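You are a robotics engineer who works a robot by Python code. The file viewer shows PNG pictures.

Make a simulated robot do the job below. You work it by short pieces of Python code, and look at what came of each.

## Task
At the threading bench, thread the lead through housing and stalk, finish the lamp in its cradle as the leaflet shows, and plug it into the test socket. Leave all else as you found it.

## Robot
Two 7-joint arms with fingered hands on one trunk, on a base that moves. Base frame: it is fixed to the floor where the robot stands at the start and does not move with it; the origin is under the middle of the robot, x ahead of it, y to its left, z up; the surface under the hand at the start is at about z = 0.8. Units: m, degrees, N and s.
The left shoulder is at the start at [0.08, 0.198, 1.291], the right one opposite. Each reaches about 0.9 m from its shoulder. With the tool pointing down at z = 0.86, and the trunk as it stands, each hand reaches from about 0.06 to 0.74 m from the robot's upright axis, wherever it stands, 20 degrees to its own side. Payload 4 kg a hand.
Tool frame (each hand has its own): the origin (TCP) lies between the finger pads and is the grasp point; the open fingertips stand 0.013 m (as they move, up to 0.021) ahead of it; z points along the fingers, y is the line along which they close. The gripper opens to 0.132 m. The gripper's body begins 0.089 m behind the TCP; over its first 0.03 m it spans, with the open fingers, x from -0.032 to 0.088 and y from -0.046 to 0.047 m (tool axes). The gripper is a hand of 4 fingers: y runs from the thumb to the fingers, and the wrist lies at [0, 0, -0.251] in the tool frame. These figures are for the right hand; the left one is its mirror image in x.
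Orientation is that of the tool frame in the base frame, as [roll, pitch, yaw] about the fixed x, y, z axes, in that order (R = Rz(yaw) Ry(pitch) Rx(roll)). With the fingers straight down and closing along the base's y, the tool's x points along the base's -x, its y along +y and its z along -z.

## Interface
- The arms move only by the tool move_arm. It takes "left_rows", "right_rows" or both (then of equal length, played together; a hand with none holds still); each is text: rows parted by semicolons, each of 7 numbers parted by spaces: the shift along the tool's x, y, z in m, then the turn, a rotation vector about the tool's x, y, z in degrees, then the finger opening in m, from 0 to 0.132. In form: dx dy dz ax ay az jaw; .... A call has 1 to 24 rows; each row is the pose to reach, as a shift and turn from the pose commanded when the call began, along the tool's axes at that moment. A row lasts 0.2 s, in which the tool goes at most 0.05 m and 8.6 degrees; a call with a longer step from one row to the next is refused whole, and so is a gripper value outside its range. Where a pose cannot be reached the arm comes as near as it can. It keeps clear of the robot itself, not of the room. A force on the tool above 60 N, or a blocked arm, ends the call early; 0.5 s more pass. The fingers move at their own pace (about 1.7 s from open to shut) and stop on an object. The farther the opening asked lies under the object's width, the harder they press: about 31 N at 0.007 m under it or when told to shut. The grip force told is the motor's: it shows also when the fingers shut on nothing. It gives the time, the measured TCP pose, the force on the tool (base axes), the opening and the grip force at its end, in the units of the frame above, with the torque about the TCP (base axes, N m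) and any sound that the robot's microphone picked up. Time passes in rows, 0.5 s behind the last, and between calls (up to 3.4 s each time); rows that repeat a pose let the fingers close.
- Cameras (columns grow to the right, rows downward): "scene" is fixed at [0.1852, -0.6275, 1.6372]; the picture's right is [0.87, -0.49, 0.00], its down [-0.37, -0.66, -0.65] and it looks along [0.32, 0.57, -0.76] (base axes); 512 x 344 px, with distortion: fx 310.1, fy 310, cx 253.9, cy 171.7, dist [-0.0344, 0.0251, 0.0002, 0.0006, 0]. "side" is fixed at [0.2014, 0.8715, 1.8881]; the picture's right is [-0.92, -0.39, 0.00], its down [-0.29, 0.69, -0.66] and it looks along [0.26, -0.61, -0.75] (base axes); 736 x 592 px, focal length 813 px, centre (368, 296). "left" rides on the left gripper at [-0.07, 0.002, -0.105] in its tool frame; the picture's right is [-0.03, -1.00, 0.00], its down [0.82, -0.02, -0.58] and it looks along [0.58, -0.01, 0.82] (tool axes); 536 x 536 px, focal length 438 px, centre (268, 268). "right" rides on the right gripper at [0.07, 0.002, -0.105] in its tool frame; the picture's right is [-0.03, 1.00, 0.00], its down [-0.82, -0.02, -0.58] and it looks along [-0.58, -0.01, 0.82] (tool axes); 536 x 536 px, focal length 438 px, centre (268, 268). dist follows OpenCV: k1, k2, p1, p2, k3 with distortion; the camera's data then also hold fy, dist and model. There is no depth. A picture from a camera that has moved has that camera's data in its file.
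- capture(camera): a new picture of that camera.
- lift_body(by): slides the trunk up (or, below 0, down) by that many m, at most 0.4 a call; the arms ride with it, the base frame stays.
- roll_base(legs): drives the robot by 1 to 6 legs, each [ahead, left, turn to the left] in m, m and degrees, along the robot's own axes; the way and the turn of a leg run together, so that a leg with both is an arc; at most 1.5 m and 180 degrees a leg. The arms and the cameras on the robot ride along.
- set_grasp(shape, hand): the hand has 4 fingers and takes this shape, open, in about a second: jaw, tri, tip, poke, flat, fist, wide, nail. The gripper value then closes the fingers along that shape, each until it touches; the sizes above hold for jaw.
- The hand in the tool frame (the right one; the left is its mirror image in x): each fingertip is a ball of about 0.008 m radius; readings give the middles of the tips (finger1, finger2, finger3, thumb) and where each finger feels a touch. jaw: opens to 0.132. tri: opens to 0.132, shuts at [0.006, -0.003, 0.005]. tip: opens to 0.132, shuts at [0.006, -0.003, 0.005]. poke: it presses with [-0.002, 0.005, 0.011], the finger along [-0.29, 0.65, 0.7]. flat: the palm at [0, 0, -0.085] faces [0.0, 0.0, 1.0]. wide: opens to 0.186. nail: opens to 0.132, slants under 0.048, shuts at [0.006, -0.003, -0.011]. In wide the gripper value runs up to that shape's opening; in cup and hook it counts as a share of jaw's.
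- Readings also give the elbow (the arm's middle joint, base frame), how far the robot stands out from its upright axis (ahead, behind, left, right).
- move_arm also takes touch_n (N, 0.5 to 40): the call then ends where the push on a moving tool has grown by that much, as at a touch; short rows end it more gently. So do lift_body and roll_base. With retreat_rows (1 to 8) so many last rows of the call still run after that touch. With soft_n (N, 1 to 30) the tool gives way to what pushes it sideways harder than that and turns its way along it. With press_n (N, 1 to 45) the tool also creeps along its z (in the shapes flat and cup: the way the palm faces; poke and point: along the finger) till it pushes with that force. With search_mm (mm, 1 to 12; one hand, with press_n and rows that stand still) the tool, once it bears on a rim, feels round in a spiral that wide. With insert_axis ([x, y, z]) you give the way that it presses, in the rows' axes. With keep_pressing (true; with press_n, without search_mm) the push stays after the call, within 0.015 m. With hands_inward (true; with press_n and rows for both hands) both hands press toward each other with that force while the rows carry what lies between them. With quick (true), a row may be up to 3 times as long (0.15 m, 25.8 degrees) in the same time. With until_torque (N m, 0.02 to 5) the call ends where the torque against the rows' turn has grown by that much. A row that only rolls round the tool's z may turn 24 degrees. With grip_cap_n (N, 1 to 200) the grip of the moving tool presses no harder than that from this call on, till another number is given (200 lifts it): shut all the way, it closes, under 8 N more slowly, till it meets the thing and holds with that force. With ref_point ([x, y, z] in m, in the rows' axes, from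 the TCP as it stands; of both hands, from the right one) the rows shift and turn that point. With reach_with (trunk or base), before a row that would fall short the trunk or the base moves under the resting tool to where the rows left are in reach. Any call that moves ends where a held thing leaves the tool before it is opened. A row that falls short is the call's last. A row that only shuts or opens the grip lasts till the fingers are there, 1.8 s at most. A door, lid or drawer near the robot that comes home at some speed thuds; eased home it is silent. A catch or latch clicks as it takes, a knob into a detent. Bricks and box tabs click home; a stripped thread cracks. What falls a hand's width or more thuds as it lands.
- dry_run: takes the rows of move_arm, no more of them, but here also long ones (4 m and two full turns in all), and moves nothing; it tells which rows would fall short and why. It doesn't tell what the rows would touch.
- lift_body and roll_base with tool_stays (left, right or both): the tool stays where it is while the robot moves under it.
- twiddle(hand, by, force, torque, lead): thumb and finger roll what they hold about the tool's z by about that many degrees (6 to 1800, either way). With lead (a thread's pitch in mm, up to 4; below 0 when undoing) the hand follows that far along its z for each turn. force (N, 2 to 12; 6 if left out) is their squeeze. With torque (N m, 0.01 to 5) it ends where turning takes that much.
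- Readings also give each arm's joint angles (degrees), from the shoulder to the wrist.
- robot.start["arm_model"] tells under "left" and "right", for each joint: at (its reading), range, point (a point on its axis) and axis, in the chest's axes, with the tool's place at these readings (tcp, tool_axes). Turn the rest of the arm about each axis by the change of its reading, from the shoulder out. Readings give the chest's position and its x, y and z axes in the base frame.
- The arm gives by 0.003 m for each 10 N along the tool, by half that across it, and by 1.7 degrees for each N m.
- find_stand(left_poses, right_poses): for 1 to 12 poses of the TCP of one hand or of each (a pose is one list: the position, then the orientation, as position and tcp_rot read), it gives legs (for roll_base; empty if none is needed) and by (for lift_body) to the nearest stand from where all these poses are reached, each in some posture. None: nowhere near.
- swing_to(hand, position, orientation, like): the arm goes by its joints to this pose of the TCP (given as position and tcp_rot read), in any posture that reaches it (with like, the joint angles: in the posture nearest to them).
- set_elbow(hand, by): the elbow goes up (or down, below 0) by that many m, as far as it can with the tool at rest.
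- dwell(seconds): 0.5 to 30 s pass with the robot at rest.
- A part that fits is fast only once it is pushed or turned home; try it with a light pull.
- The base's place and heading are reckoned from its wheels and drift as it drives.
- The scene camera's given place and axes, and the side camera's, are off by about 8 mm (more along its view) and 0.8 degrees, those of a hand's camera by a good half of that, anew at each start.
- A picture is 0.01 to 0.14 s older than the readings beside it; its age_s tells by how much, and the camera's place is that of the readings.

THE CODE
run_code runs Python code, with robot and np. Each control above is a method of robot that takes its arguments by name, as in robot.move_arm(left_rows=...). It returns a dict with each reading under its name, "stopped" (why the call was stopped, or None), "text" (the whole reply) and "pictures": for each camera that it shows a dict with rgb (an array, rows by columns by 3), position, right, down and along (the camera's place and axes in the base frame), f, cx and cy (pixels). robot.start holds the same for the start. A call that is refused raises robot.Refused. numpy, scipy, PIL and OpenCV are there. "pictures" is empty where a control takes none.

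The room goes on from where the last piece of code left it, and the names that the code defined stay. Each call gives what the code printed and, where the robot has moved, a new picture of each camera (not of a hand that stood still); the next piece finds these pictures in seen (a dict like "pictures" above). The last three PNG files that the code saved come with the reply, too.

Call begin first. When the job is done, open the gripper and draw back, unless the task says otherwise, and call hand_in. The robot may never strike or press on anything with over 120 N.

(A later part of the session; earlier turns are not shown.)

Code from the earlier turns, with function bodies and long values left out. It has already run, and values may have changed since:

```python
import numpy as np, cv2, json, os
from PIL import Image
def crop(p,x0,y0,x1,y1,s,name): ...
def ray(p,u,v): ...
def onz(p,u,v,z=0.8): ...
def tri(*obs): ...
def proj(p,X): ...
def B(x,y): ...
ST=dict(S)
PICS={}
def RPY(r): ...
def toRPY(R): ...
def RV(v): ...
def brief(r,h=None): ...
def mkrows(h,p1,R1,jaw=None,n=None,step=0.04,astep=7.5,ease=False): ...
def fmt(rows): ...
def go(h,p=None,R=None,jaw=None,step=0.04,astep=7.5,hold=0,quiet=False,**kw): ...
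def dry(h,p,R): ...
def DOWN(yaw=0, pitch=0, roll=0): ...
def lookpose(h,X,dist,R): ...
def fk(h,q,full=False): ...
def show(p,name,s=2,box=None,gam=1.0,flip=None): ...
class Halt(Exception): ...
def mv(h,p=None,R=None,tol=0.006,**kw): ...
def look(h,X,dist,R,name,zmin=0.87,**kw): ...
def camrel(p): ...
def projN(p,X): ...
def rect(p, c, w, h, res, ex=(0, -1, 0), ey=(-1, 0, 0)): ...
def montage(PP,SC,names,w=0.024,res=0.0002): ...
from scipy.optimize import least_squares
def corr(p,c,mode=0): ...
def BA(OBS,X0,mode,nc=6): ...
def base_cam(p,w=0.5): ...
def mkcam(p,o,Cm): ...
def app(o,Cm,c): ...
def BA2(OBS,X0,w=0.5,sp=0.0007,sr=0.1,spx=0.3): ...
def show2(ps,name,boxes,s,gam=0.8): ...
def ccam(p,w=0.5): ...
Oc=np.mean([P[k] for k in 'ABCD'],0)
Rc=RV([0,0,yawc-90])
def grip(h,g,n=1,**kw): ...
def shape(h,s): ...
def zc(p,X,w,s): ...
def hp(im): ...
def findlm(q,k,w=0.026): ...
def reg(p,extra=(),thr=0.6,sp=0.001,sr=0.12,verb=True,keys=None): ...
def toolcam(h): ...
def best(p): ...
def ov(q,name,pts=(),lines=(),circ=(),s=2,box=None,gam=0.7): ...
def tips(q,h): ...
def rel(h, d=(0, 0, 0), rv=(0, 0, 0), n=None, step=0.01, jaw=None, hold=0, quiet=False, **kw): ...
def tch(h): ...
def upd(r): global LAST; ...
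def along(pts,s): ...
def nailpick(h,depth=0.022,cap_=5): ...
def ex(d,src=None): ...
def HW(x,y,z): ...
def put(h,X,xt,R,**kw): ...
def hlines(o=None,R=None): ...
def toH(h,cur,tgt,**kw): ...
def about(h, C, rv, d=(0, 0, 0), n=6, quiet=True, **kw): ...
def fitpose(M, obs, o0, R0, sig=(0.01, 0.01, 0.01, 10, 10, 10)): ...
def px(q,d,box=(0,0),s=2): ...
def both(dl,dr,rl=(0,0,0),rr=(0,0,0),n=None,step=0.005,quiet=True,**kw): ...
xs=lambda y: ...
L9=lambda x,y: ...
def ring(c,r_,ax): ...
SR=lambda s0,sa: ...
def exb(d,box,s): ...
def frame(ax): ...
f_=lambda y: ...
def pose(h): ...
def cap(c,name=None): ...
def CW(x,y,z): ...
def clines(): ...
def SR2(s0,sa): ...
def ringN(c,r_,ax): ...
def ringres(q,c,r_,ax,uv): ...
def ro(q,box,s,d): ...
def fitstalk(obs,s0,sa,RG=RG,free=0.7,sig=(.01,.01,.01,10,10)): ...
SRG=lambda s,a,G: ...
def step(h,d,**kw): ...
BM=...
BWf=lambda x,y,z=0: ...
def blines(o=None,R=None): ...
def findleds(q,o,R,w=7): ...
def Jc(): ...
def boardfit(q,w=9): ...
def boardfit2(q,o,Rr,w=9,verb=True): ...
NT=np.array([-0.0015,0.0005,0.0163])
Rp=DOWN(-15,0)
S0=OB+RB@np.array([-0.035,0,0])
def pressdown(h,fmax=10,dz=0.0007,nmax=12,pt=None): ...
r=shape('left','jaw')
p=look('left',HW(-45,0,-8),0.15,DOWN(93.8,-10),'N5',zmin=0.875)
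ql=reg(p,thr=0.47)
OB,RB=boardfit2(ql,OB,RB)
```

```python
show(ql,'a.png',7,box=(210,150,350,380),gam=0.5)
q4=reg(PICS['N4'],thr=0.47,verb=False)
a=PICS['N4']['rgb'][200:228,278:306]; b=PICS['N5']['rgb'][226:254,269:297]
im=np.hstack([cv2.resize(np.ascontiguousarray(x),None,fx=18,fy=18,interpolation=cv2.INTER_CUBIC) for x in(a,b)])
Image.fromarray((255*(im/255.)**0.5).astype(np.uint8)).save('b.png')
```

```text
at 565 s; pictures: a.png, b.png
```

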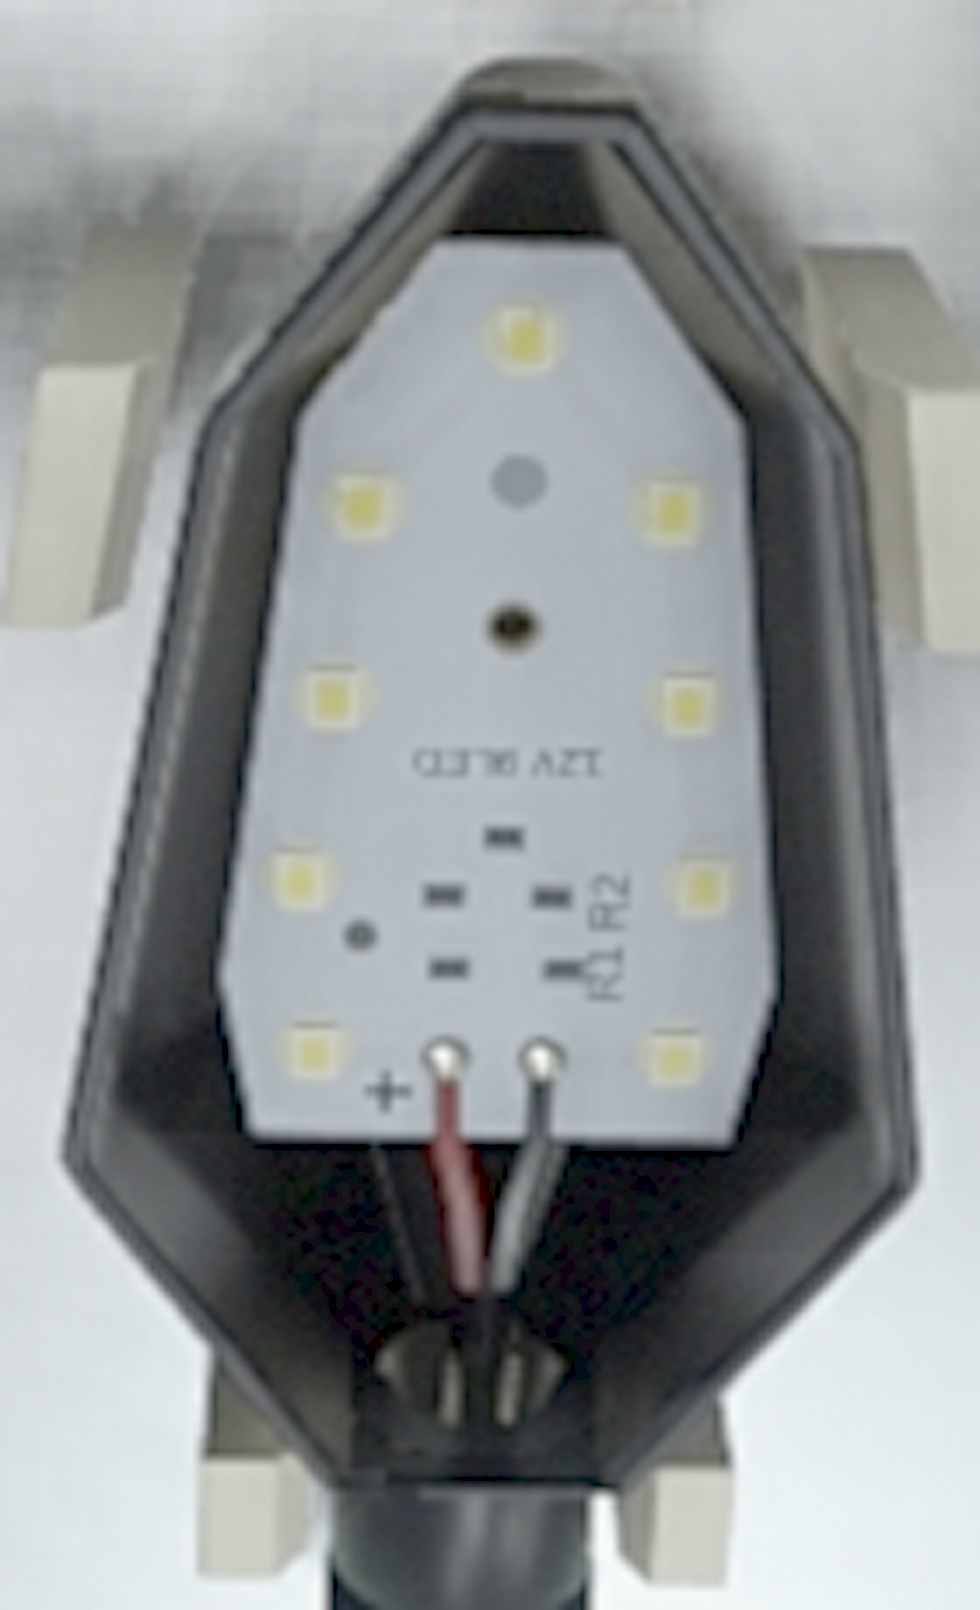

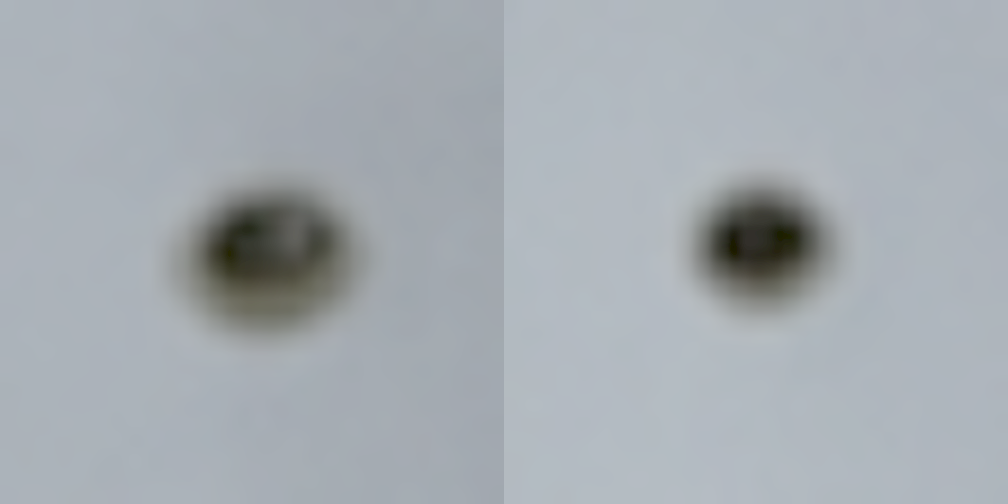

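```python
def shiftof(A,B,box):
    a=cv2.cvtColor(A,cv2.COLOR_RGB2GRAY).astype(np.float32); b=cv2.cvtColor(B,cv2.COLOR_RGB2GRAY).astype(np.float32)
    T=a[box[1]:box[3],box[0]:box[2]]; m=14; Sx=b[box[1]-m:box[3]+m,box[0]-m:box[2]+m]
    T=cv2.resize(T,None,fx=4,fy=4,interpolation=cv2.INTER_CUBIC); Sx=cv2.resize(Sx,None,fx=4,fy=4,interpolation=cv2.INTER_CUBIC)
    c=cv2.matchTemplate(Sx,T,cv2.TM_CCOEFF_NORMED); _,mx,_,l=cv2.minMaxLoc(c); return np.array(l)/4-m
A0=PICS['N5']['rgb']
def trk(p): return {'board':shiftof(A0,p['rgb'],(255,212,310,290)),'hous':shiftof(A0,p['rgb'],(212,295,236,335)),'hous2':shiftof(A0,p['rgb'],(325,295,348,335)),'screw':shiftof(A0,p['rgb'],(180,85,206,110))}
for i in range(6):
    r=rel('right',[0,-0.001,0],step=0.0005,quiet=True,touch_n=3,hold=3)
    p=cap('left','N6'); d=trk(p); print(pose('right')[0],r.get('right_mean force'),r.get('heard'),r['stopped'],d)
    if r['stopped'] or r['right_mean force'][1]>1.2 or d['board'][1]-d['hous'][1]>2.4: break
show(p,'a.png',3,box=(130,90,440,470),gam=0.6)
```

```text
[ 0.6652 -0.3886  0.821 ] [0.07, -0.18, -0.14] None None {'board': array([-0.25, -0.5 ]), 'hous': array([-0.25, -0.5 ]), 'hous2': array([-0.25, -0.5 ]), 'screw': array([-0.25, -0.25])}
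[ 0.6645 -0.3905  0.8226] [-0.32, -0.23, -0.04] None None {'board': array([0.  , 1.25]), 'hous': array([-0.25, -0.5 ]), 'hous2': array([-0.25, -0.5 ]), 'screw': array([-0.25, -0.25])}
[ 0.6649 -0.391   0.8227] [0.07, 0.48, 0.22] None None {'board': array([0., 2.]), 'hous': array([-0.25, -0.5 ]), 'hous2': array([-0.25, -0.5 ]), 'screw': array([-0.25, -0.25])}
at 568 s; pictures: scene, side, a.png
```

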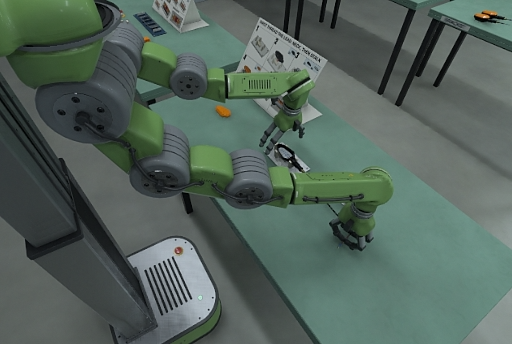

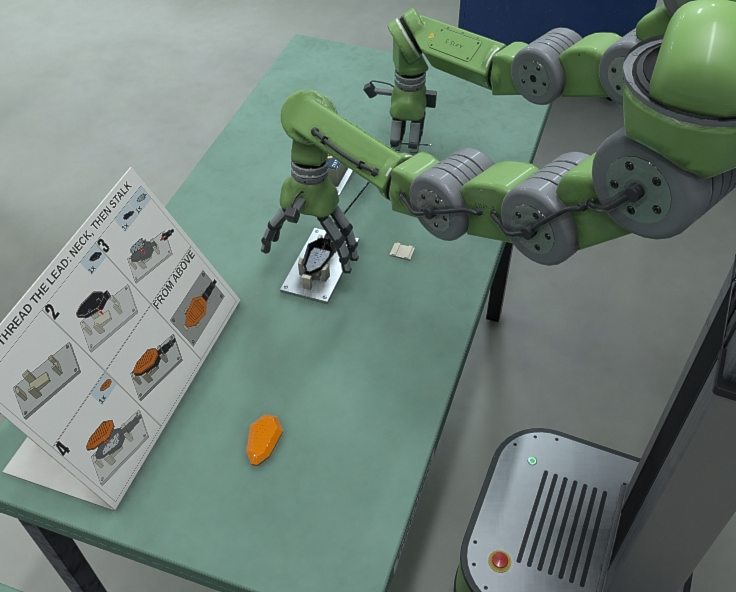

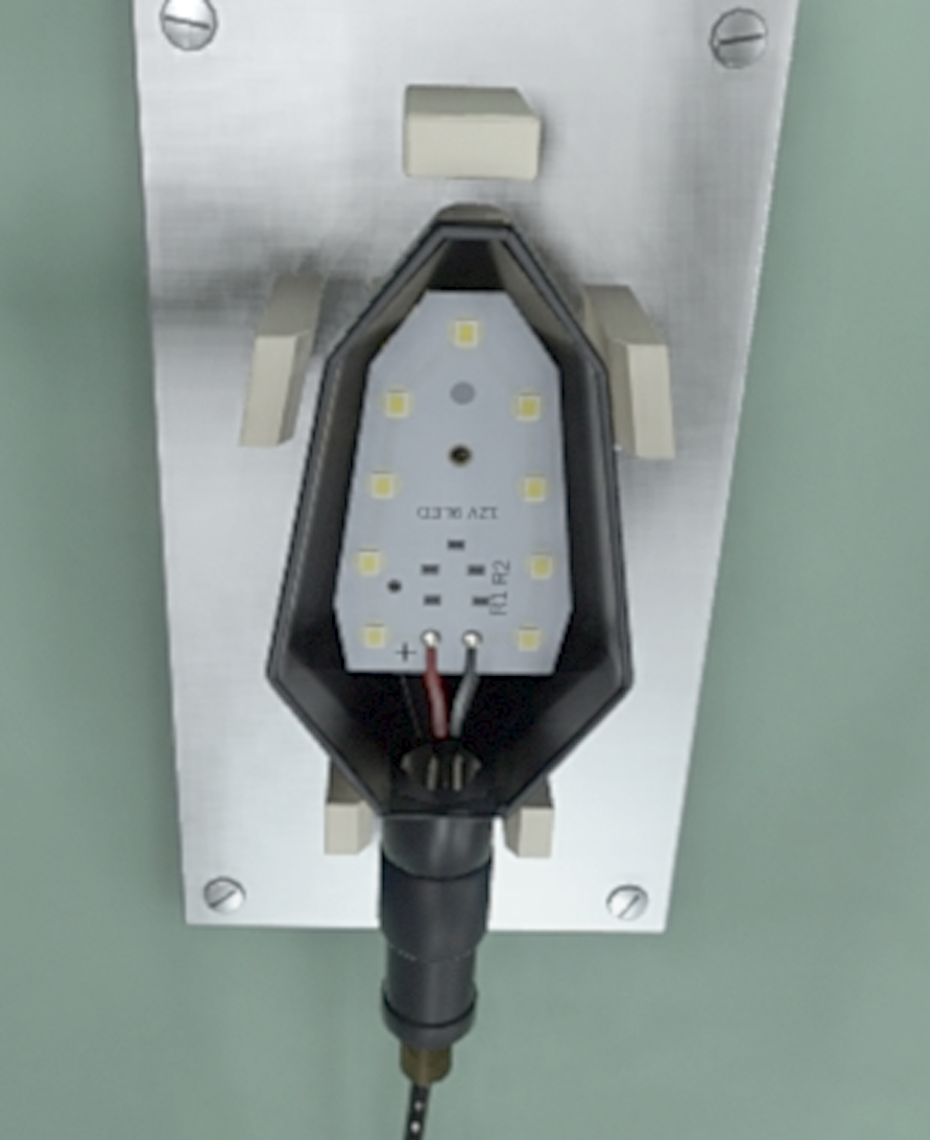

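```python
OB,RB=boardfit2(reg(PICS['N6'],thr=0.47,verb=False),OB,RB)
QQ={k:reg(PICS[k],thr=0.47,verb=False) for k in['J0l','K0','K1','K9','N0']}
ims=[]
for k,q in QQ.items():
    u,v=proj(q,HW(-55.1,0,-13)).astype(int); box=(u-25,v-25,u+25,v+25); print(k,box)
    if k!='N0': ims.append(ov(q,None,pts=[HW(-55.1,0,-13)],s=10,box=box,gam=0.45))
Image.fromarray(np.vstack([np.hstack(ims[:2]),np.hstack(ims[2:4])])).save('a.png')
ov(QQ['J0l'],'b.png',lines=hlines(),pts=[HW(-55.1,0,-13),HW(-23,10.7,-12.3),HW(-23,-10.7,-12.3)],s=6,box=(280,180,460,340),gam=0.45)
show(PICS['leaf3'],'c.png',8,box=(320,195,450,285),gam=0.7)
```

```text
board in cradle [12.7  1.  30.3] [-0.1  0.2  0.2] 9 maxres 0.3
J0l (np.int64(355), np.int64(217), np.int64(405), np.int64(267))
K0 (np.int64(87), np.int64(271), np.int64(137), np.int64(321))
K1 (np.int64(243), np.int64(365), np.int64(293), np.int64(415))
K9 (np.int64(247), np.int64(397), np.int64(297), np.int64(447))
N0 (np.int64(260), np.int64(259), np.int64(310), np.int64(309))
at 568 s; pictures: a.png, b.png, c.png
```

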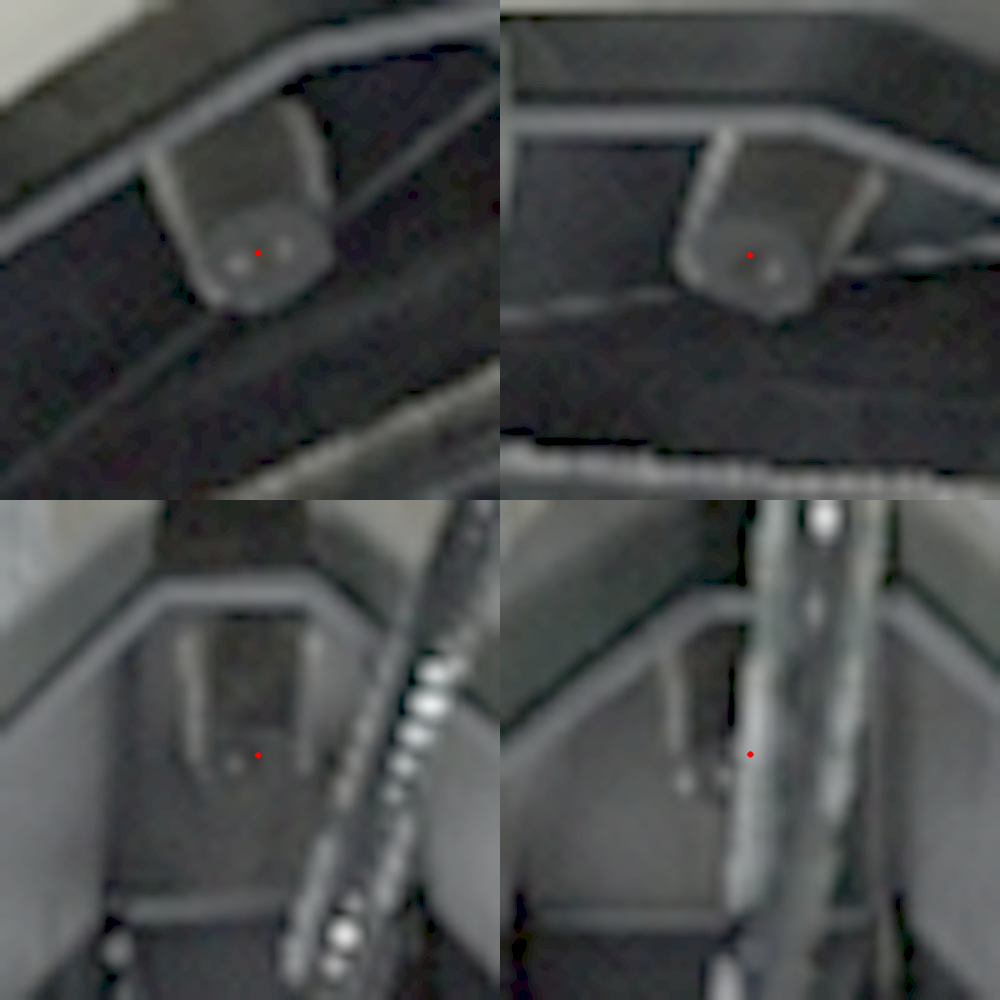

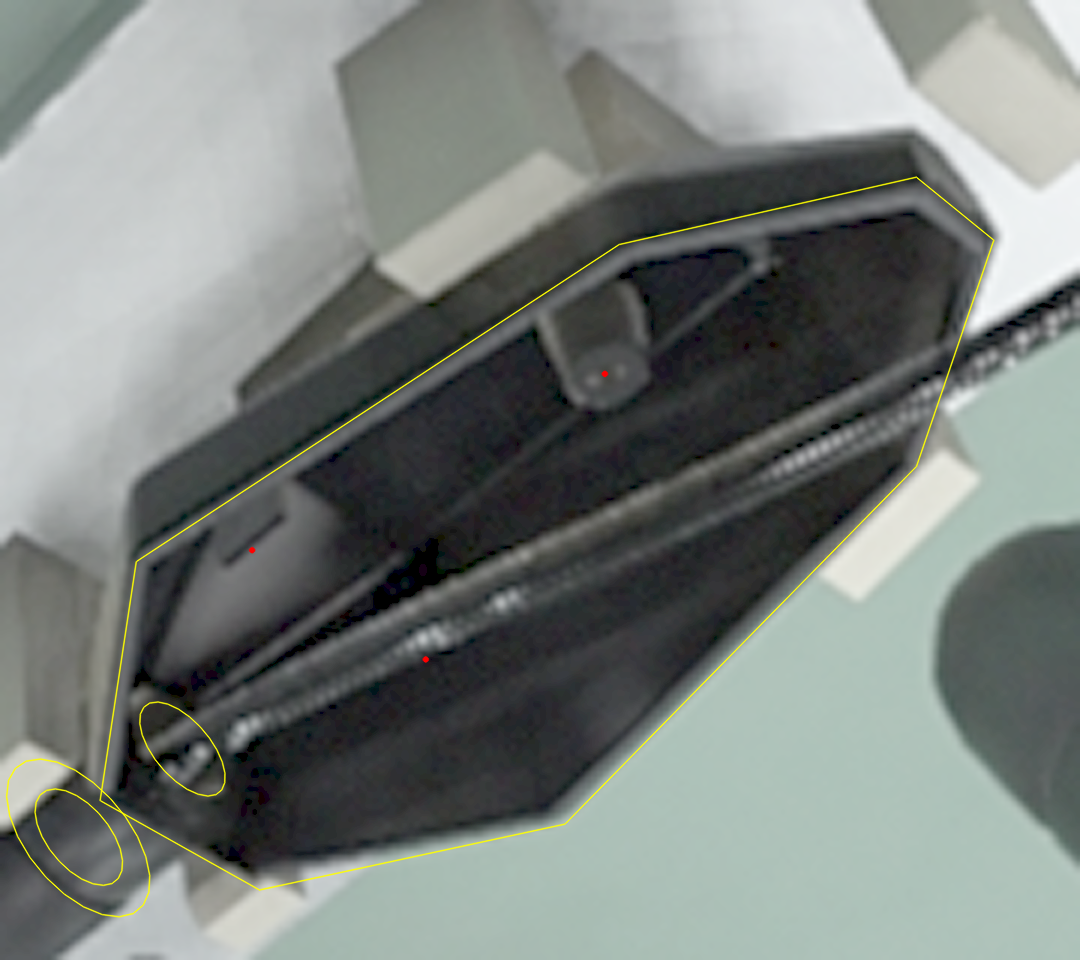

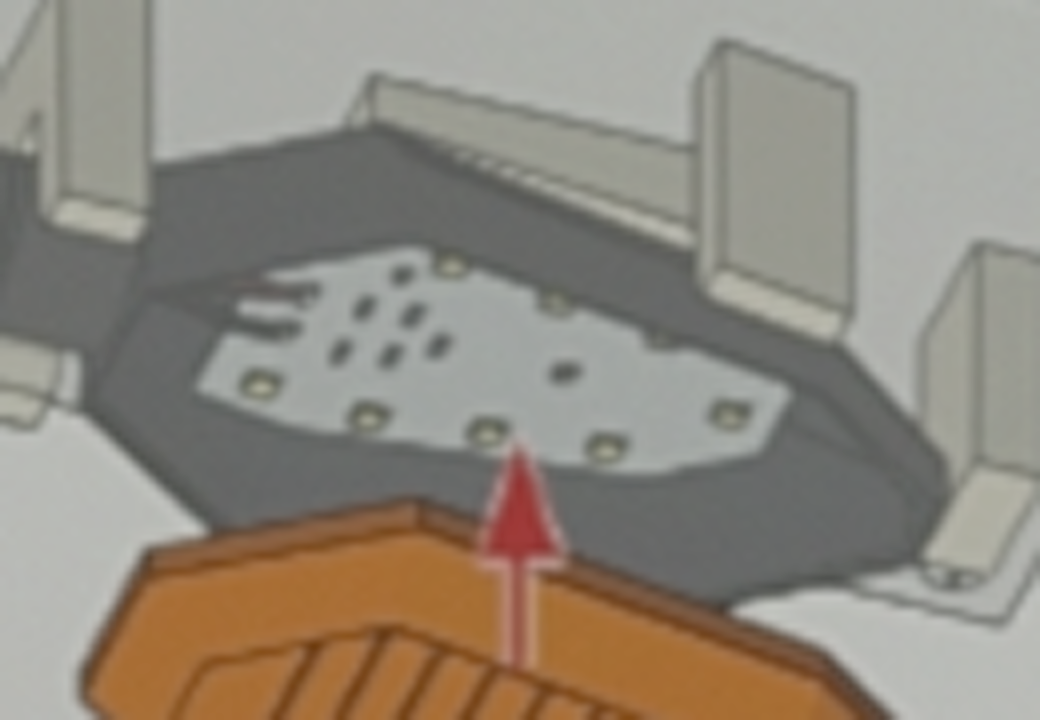

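```python
show(PICS['leaf3'],'a.png',8,box=(245,140,380,320),gam=0.7)
show(PICS['leaf3'],'b.png',8,box=(360,140,495,320),gam=0.7)
```

```text
at 568 s; pictures: a.png, b.png
```

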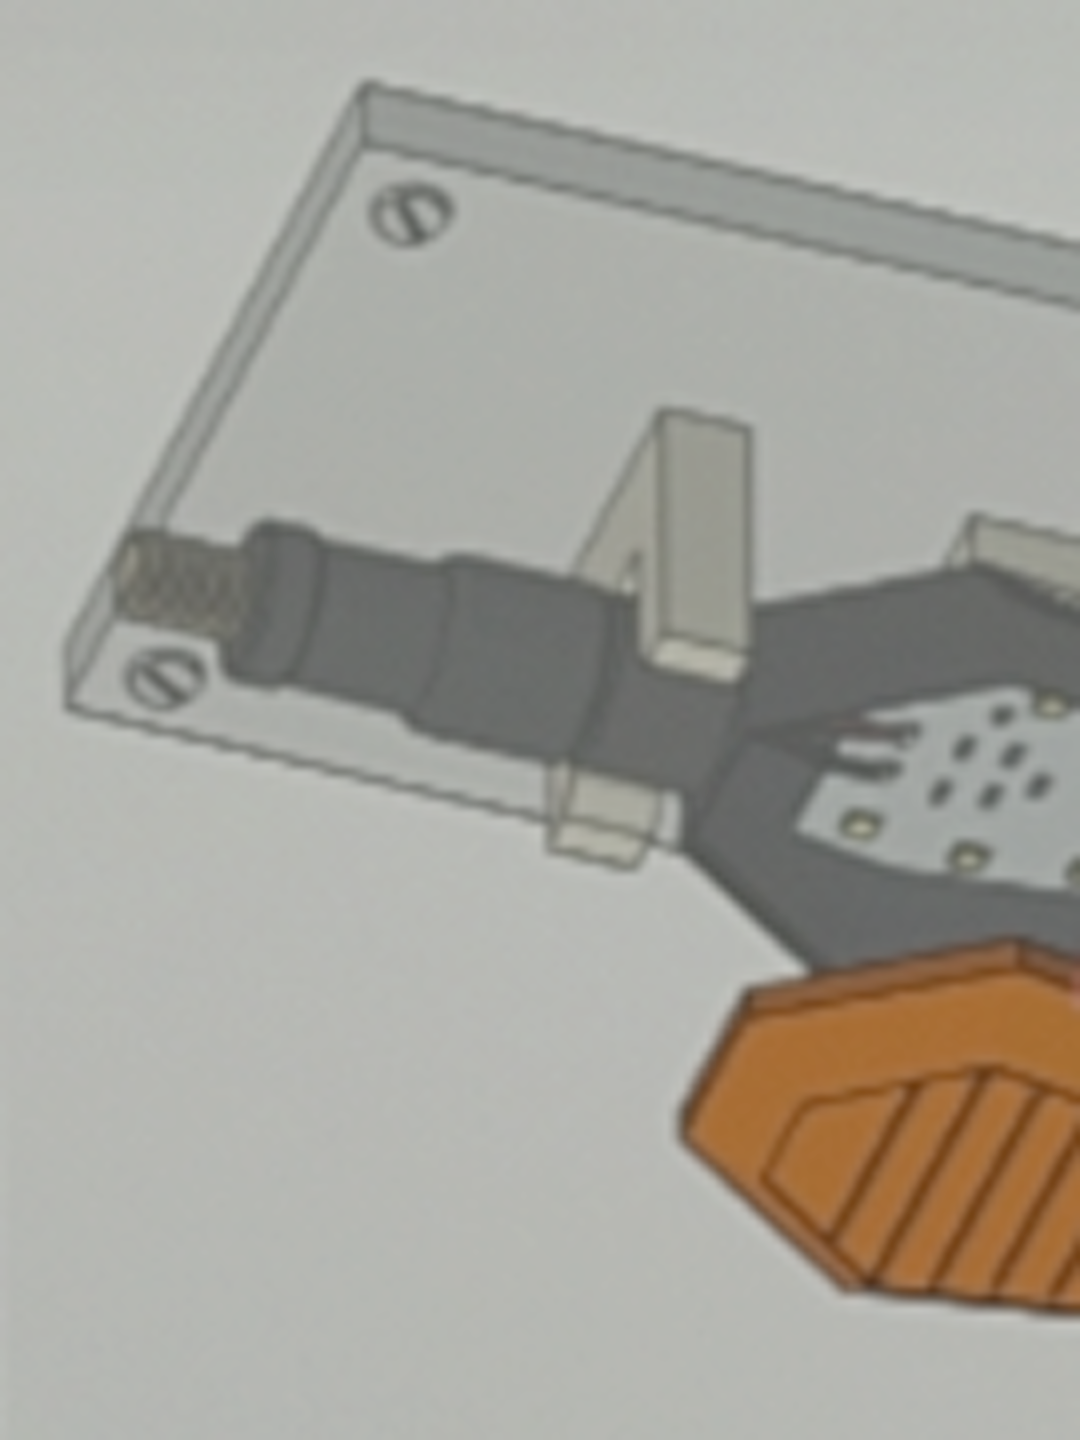

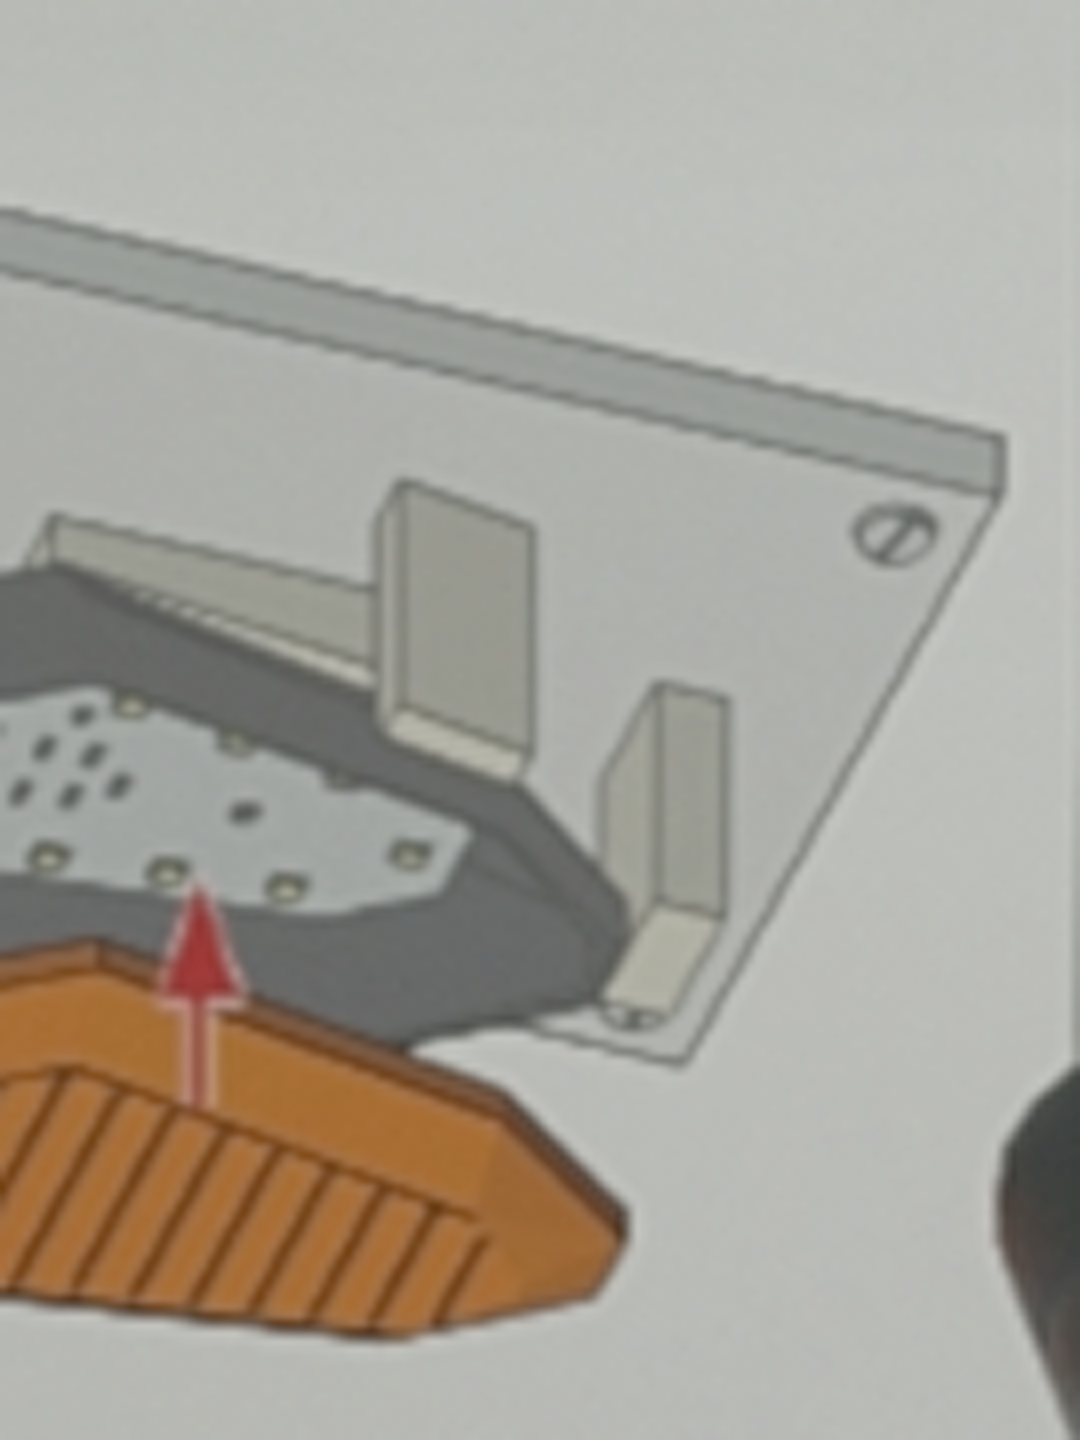

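```python
A_=lambda u,v:(245+u/8,140+v/8); B_=lambda u,v:(360+u/8,140+v/8)
D=[((82,-45,8.5),A_(365,143)),((82,-45,0),A_(366,84)),((82,45,8.5),A_(68,707)),((82,45,0),A_(66,645)),((74.4,-37,9.6),A_(411,214)),((74.4,37,9.6),A_(166,678)),
((40.4,-17.1,8.5),A_(660,410)),((30.8,-17.1,8.5),A_(750,427)),((40.4,-17.1,39.3),A_(660,638)),((30.8,-17.1,39.3),A_(749,655)),((40.4,17.1,39.3),A_(549,851)),((30.8,17.1,39.3),A_(637,868)),
((-82,-45,8.5),B_(1000,496)),((-82,-45,0),B_(1003,437)),((-82,45,8.5),B_(683,1064)),((-74.4,-37,9.6),B_(895,535)),((-67,-7.9,37.5),B_(724,917)),((-67,7.9,37.5),B_(669,1018))]
Mx=[];bb=[]
for X,(u,v) in D:
    X=np.array(X,float); Mx.append(np.r_[X,1,0,0,0,0,-u*X]); bb.append(u); Mx.append(np.r_[0,0,0,0,X,1,-v*X]); bb.append(v)
pp=np.linalg.lstsq(np.array(Mx),np.array(bb),rcond=None)[0]; PM=np.r_[pp,1].reshape(3,4)
pj=lambda X:(lambda h:h[:2]/h[2])(PM@np.r_[X,1])
print(np.array([pj(X)-uv for X,uv in D]).round(1).ravel())
L={'l4+':A_(860,825),'l3+':A_(968,857),'l2+':B_(168,872),'l1+':B_(286,886),'l0':B_(410,855),'hole':B_(244,812),'l3-':B_(132,705)}
s=least_squares(lambda x:np.concatenate([pj(BM[k]*1000+[x[0],0,x[1]])-uv for k,uv in L.items()]),[10,31]); print('board root x,z',s.x,s.fun.round(1))
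for nm,uv,y in[('Hn-',A_(745,735),-9.6),('Hn+',A_(683,850),9.6),('hole',B_(244,812),0)]:
    s=least_squares(lambda x:pj([x[0],y,x[1]])-uv,[10,31]); print(nm,s.x)
```

```text
[ 0.1  0.1 -0.1 -0.4  0.1 -0.2  0.2 -0.2 -0.2  0.5 -0.2  0.3  0.  -0.3  0.   0.2  0.1 -0.2  0.2  0.2 -0.3 -0.2 -0.1  0.3 -0.   0.1 -0.4 -0.5  0.   0.2  0.4
  0.5  0.  -0.1 -0.  -0.3]
board root x,z [14.3565 31.0209] [-0.2 -0.1 -0.  -0.1 -0.2 -0.  -0.1  0.3  0.3  0.   0.2  0.1 -0.1 -0.2]
Hn- [28.7388 42.9205]
Hn+ [28.456  42.2043]
hole [-19.3336  30.9963]
at 568 s; pictures: none, as the robot has not moved
```

```python
for i in range(7):
    r=rel('right',[0,-0.001,0],step=0.0005,quiet=True,touch_n=3,hold=3)
    p=cap('left','N7'); d=trk(p); print(r.get('right_mean force'),r.get('heard'),r['stopped'],d['board'],d['hous'],d['screw'])
    ql=reg(p,thr=0.47,verb=False); OB,RB=boardfit2(ql,OB+Rc[:,0]*0.001,RB,w=6)
    if r['stopped'] or r.get('heard') or r['right_mean force'][1]>1.2 or d['hous'][1]-d['screw'][1]>1.0 or (Rc.T@(OB-Oc))[0]>0.0156: break
show(p,'a.png',3,box=(130,90,440,470),gam=0.6)
```

```text
[0.23, -0.05, 0.01] None None [0.25 5.75] [-0.25 -0.5 ] [-0.25 -0.25]
board in cradle [14.6  1.  30.2] [-0.   0.1 -0.2] 9 maxres 0.2
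[-0.17, 0.27, 0.16] None None [0.25 8.75] [-0.25 -0.5 ] [-0.25 -0.25]
board in cradle [16.2  1.2 29.9] [ 0.   0.1 -0.3] 9 maxres 0.4
at 571 s; pictures: scene, right, side, a.png
```

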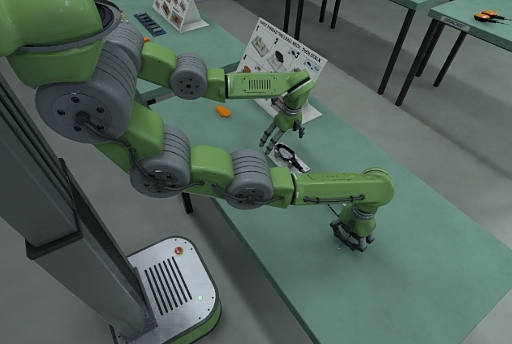

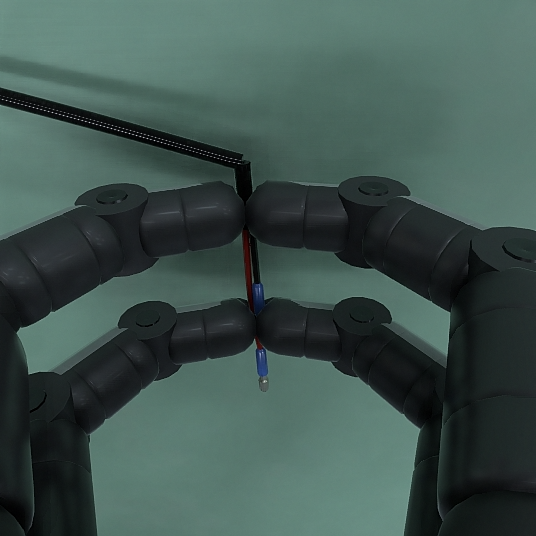

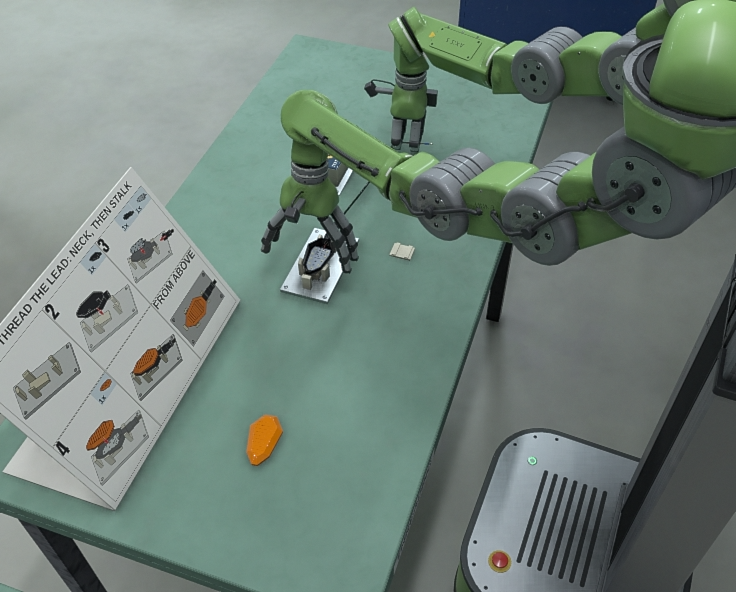

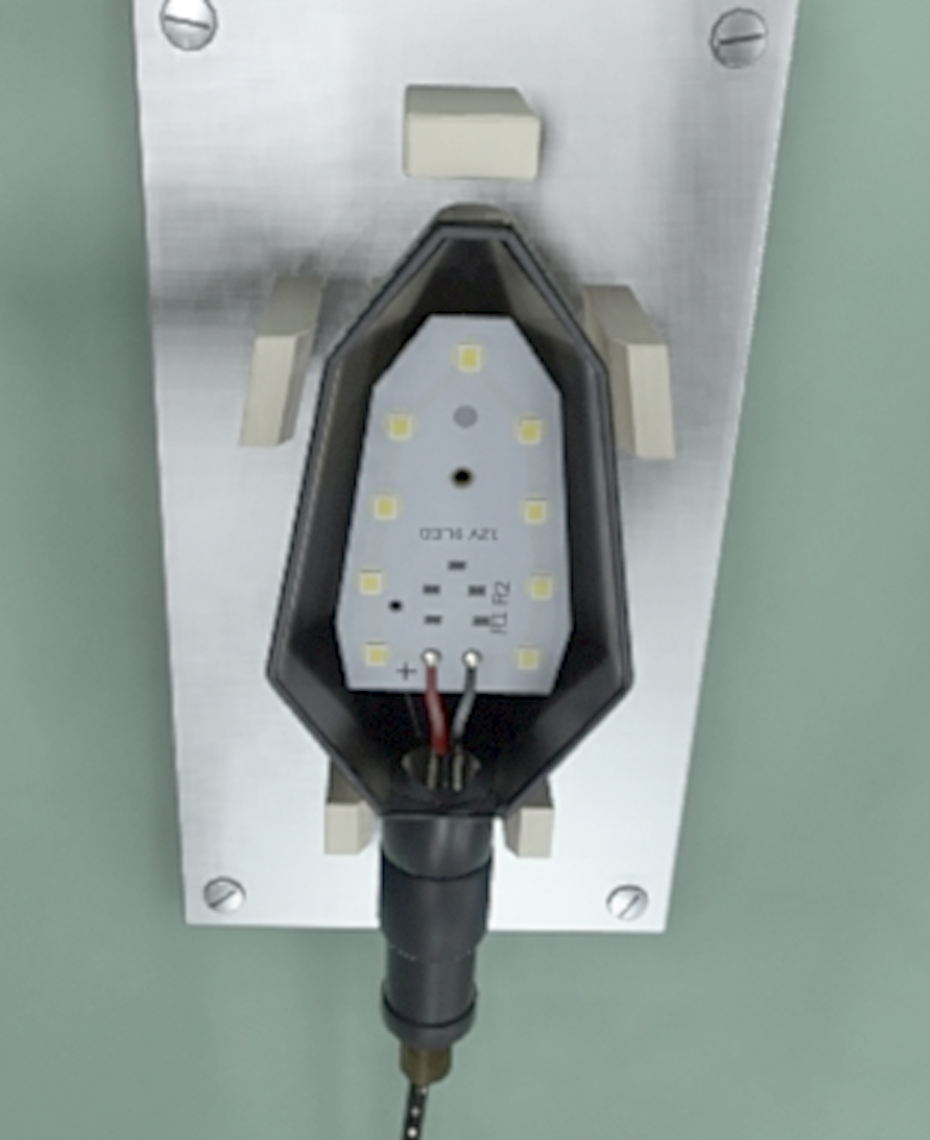

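```python
HEARD=[]
_upd=upd
def upd(r):
    if r.get('heard'): HEARD.append((r.get('clock'),r['heard'])); print('** HEARD',r['heard'],r.get('clock'))
    return _upd(r)
r=rel('left',[0,0,0.02],step=0.02,quiet=True)
r=shape('left','poke')
Rp=DOWN(-15,0)
S0=OB+RB@np.array([-0.030,0,0]); S0[2]=0.831; print(S0)
put('left',S0+[0,0,0.05],NT,Rp)
put('left',S0+[0,0,0.008],NT,Rp,step=0.006,touch_n=2)
r=rel('left',[0,0,-0.012],step=0.001,touch_n=1.2,quiet=True); tch('left')
if not HEARD: r=pressdown('left',fmax=14,nmax=14)
```

```text
[ 0.6945 -0.0178  0.831 ]
left p [0.6937, -0.0202, 0.8458] r [179.9, 0.0, 165.1] F [0.7, 1.0, 1.0] T [0.01, 0.02, -0.01] gap 0.0001 gf 0.0 j [-23.2, 37.8, 15.7, 29.6, 149.2, 99.8, -112.7]
  t 581.4 stopped stopped in row 11 (left hand): the force on the tool changed by as much as was asked; the commanded pose now lies on the row's line, as far along as the tool got {'left_touch': [None, None, None, [-0.0012, 0.0006, 0.0155]], 'right_touch': [[0.0141, 0.0013, -0.0049], [-0.0152, 0.0022, -0.0052], [-0.0138, -0.0019, -0.0042], [0.0218, -0.0041, -0.0051]], "left joints allow a turn about the tool's z of": [60.0, -280.0], 'stops so far': 2, 'stopped in row 11 (left hand)': "the force on the tool changed by as much as was asked; the commanded pose now lies on the row's line, as far along as the tool got"}
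  tips [[-0.0175, 0.0112, -0.0331], [0.0178, 0.0108, -0.0332], [0.0186, -0.0112, -0.0325], [-0.0004, 0.0012, 0.0052]] touch [None, None, None, [-0.0012, 0.0006, 0.0155]]
[-12.3   1.9  30. ] [0.31, 0.03, 1.54] None None
[-12.3   1.4  30.4] [0.01, 0.33, 2.71] None None
[-12.5   1.8  30. ] [0.24, 0.14, 1.7] None None
[-12.5   2.3  30.1] [-0.67, -0.65, 4.17] None None
[-11.8   2.3  30.1] [-1.51, 0.32, 6.39] None None
[-12.1   2.2  29.9] [-2.57, -0.34, 9.3] None None
[-12.3   2.2  29.9] [-2.79, -0.09, 8.65] None None
[-10.8   1.3  28.9] [-2.53, 0.35, 10.54] None None
[-10.9   1.4  29.2] [-3.7, 0.44, 12.17] None None
[-12.9   3.   30.2] [-4.21, 0.47, 13.77] None None
[-13.2   3.1  30.1] [-4.8, 1.1, 13.6] None None
[-9.9  3.4 29.4] [-3.4, 1.27, 14.16] None None
at 592 s; pictures: scene, left, side
```

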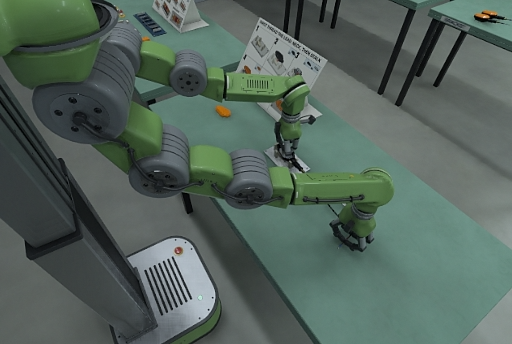

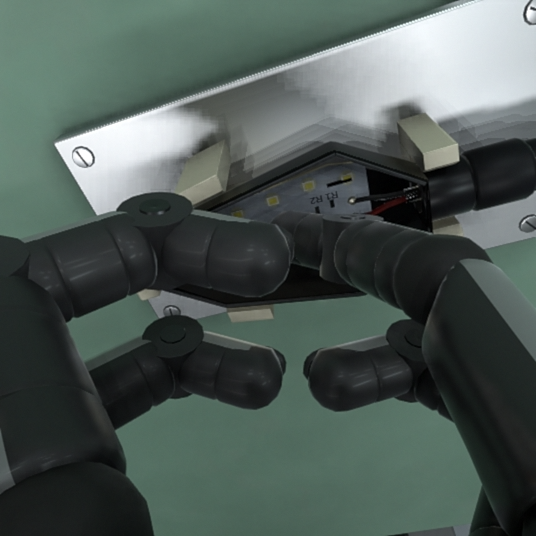

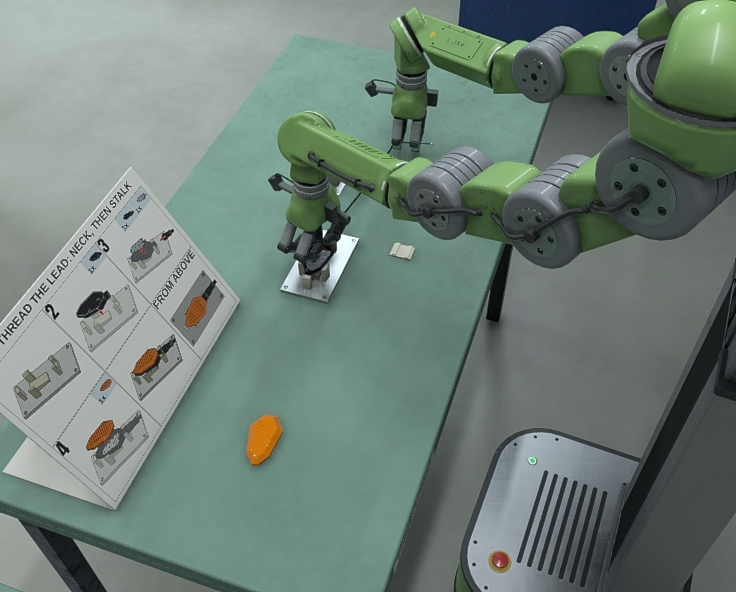

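```python
p=cap('left','N8'); show(p,'b.png',4,box=(160,100,536,330),gam=0.5)
r=rel('left',[0,0,0.012],step=0.001,quiet=True)
r=rel('left',[0,0,0.04],step=0.01,quiet=True)
r=shape('left','jaw')
p=look('left',HW(-45,0,-8),0.15,DOWN(93.8,-10),'N9',zmin=0.875); ql=reg(p,thr=0.47); OB,RB=boardfit2(ql,OB,RB)
ov(ql,'a.png',lines=hlines(),s=3,box=(130,90,440,470),gam=0.6)
```

```text
N9 [0.6916 0.0063 0.8767] err 0.0014 [-24.8, 39.6, 11.7, 37.5, 133.4, 114.4, -9.9]
reg [('A', 0.7), ('B', 0.69), ('C', 0.78), ('D', 0.84)] shift [-0.   0.  -0.3] rot [-0.   -0.01 -0.02] res [ 0.1  0.  -0.1  0.  -0.3  0.1  0.3 -0.2]
board in cradle [16.8 -0.2 30.1] [0.1 0.2 1.3] 9 maxres 0.3
at 600 s; pictures: scene, left, side, b.png, a.png
```

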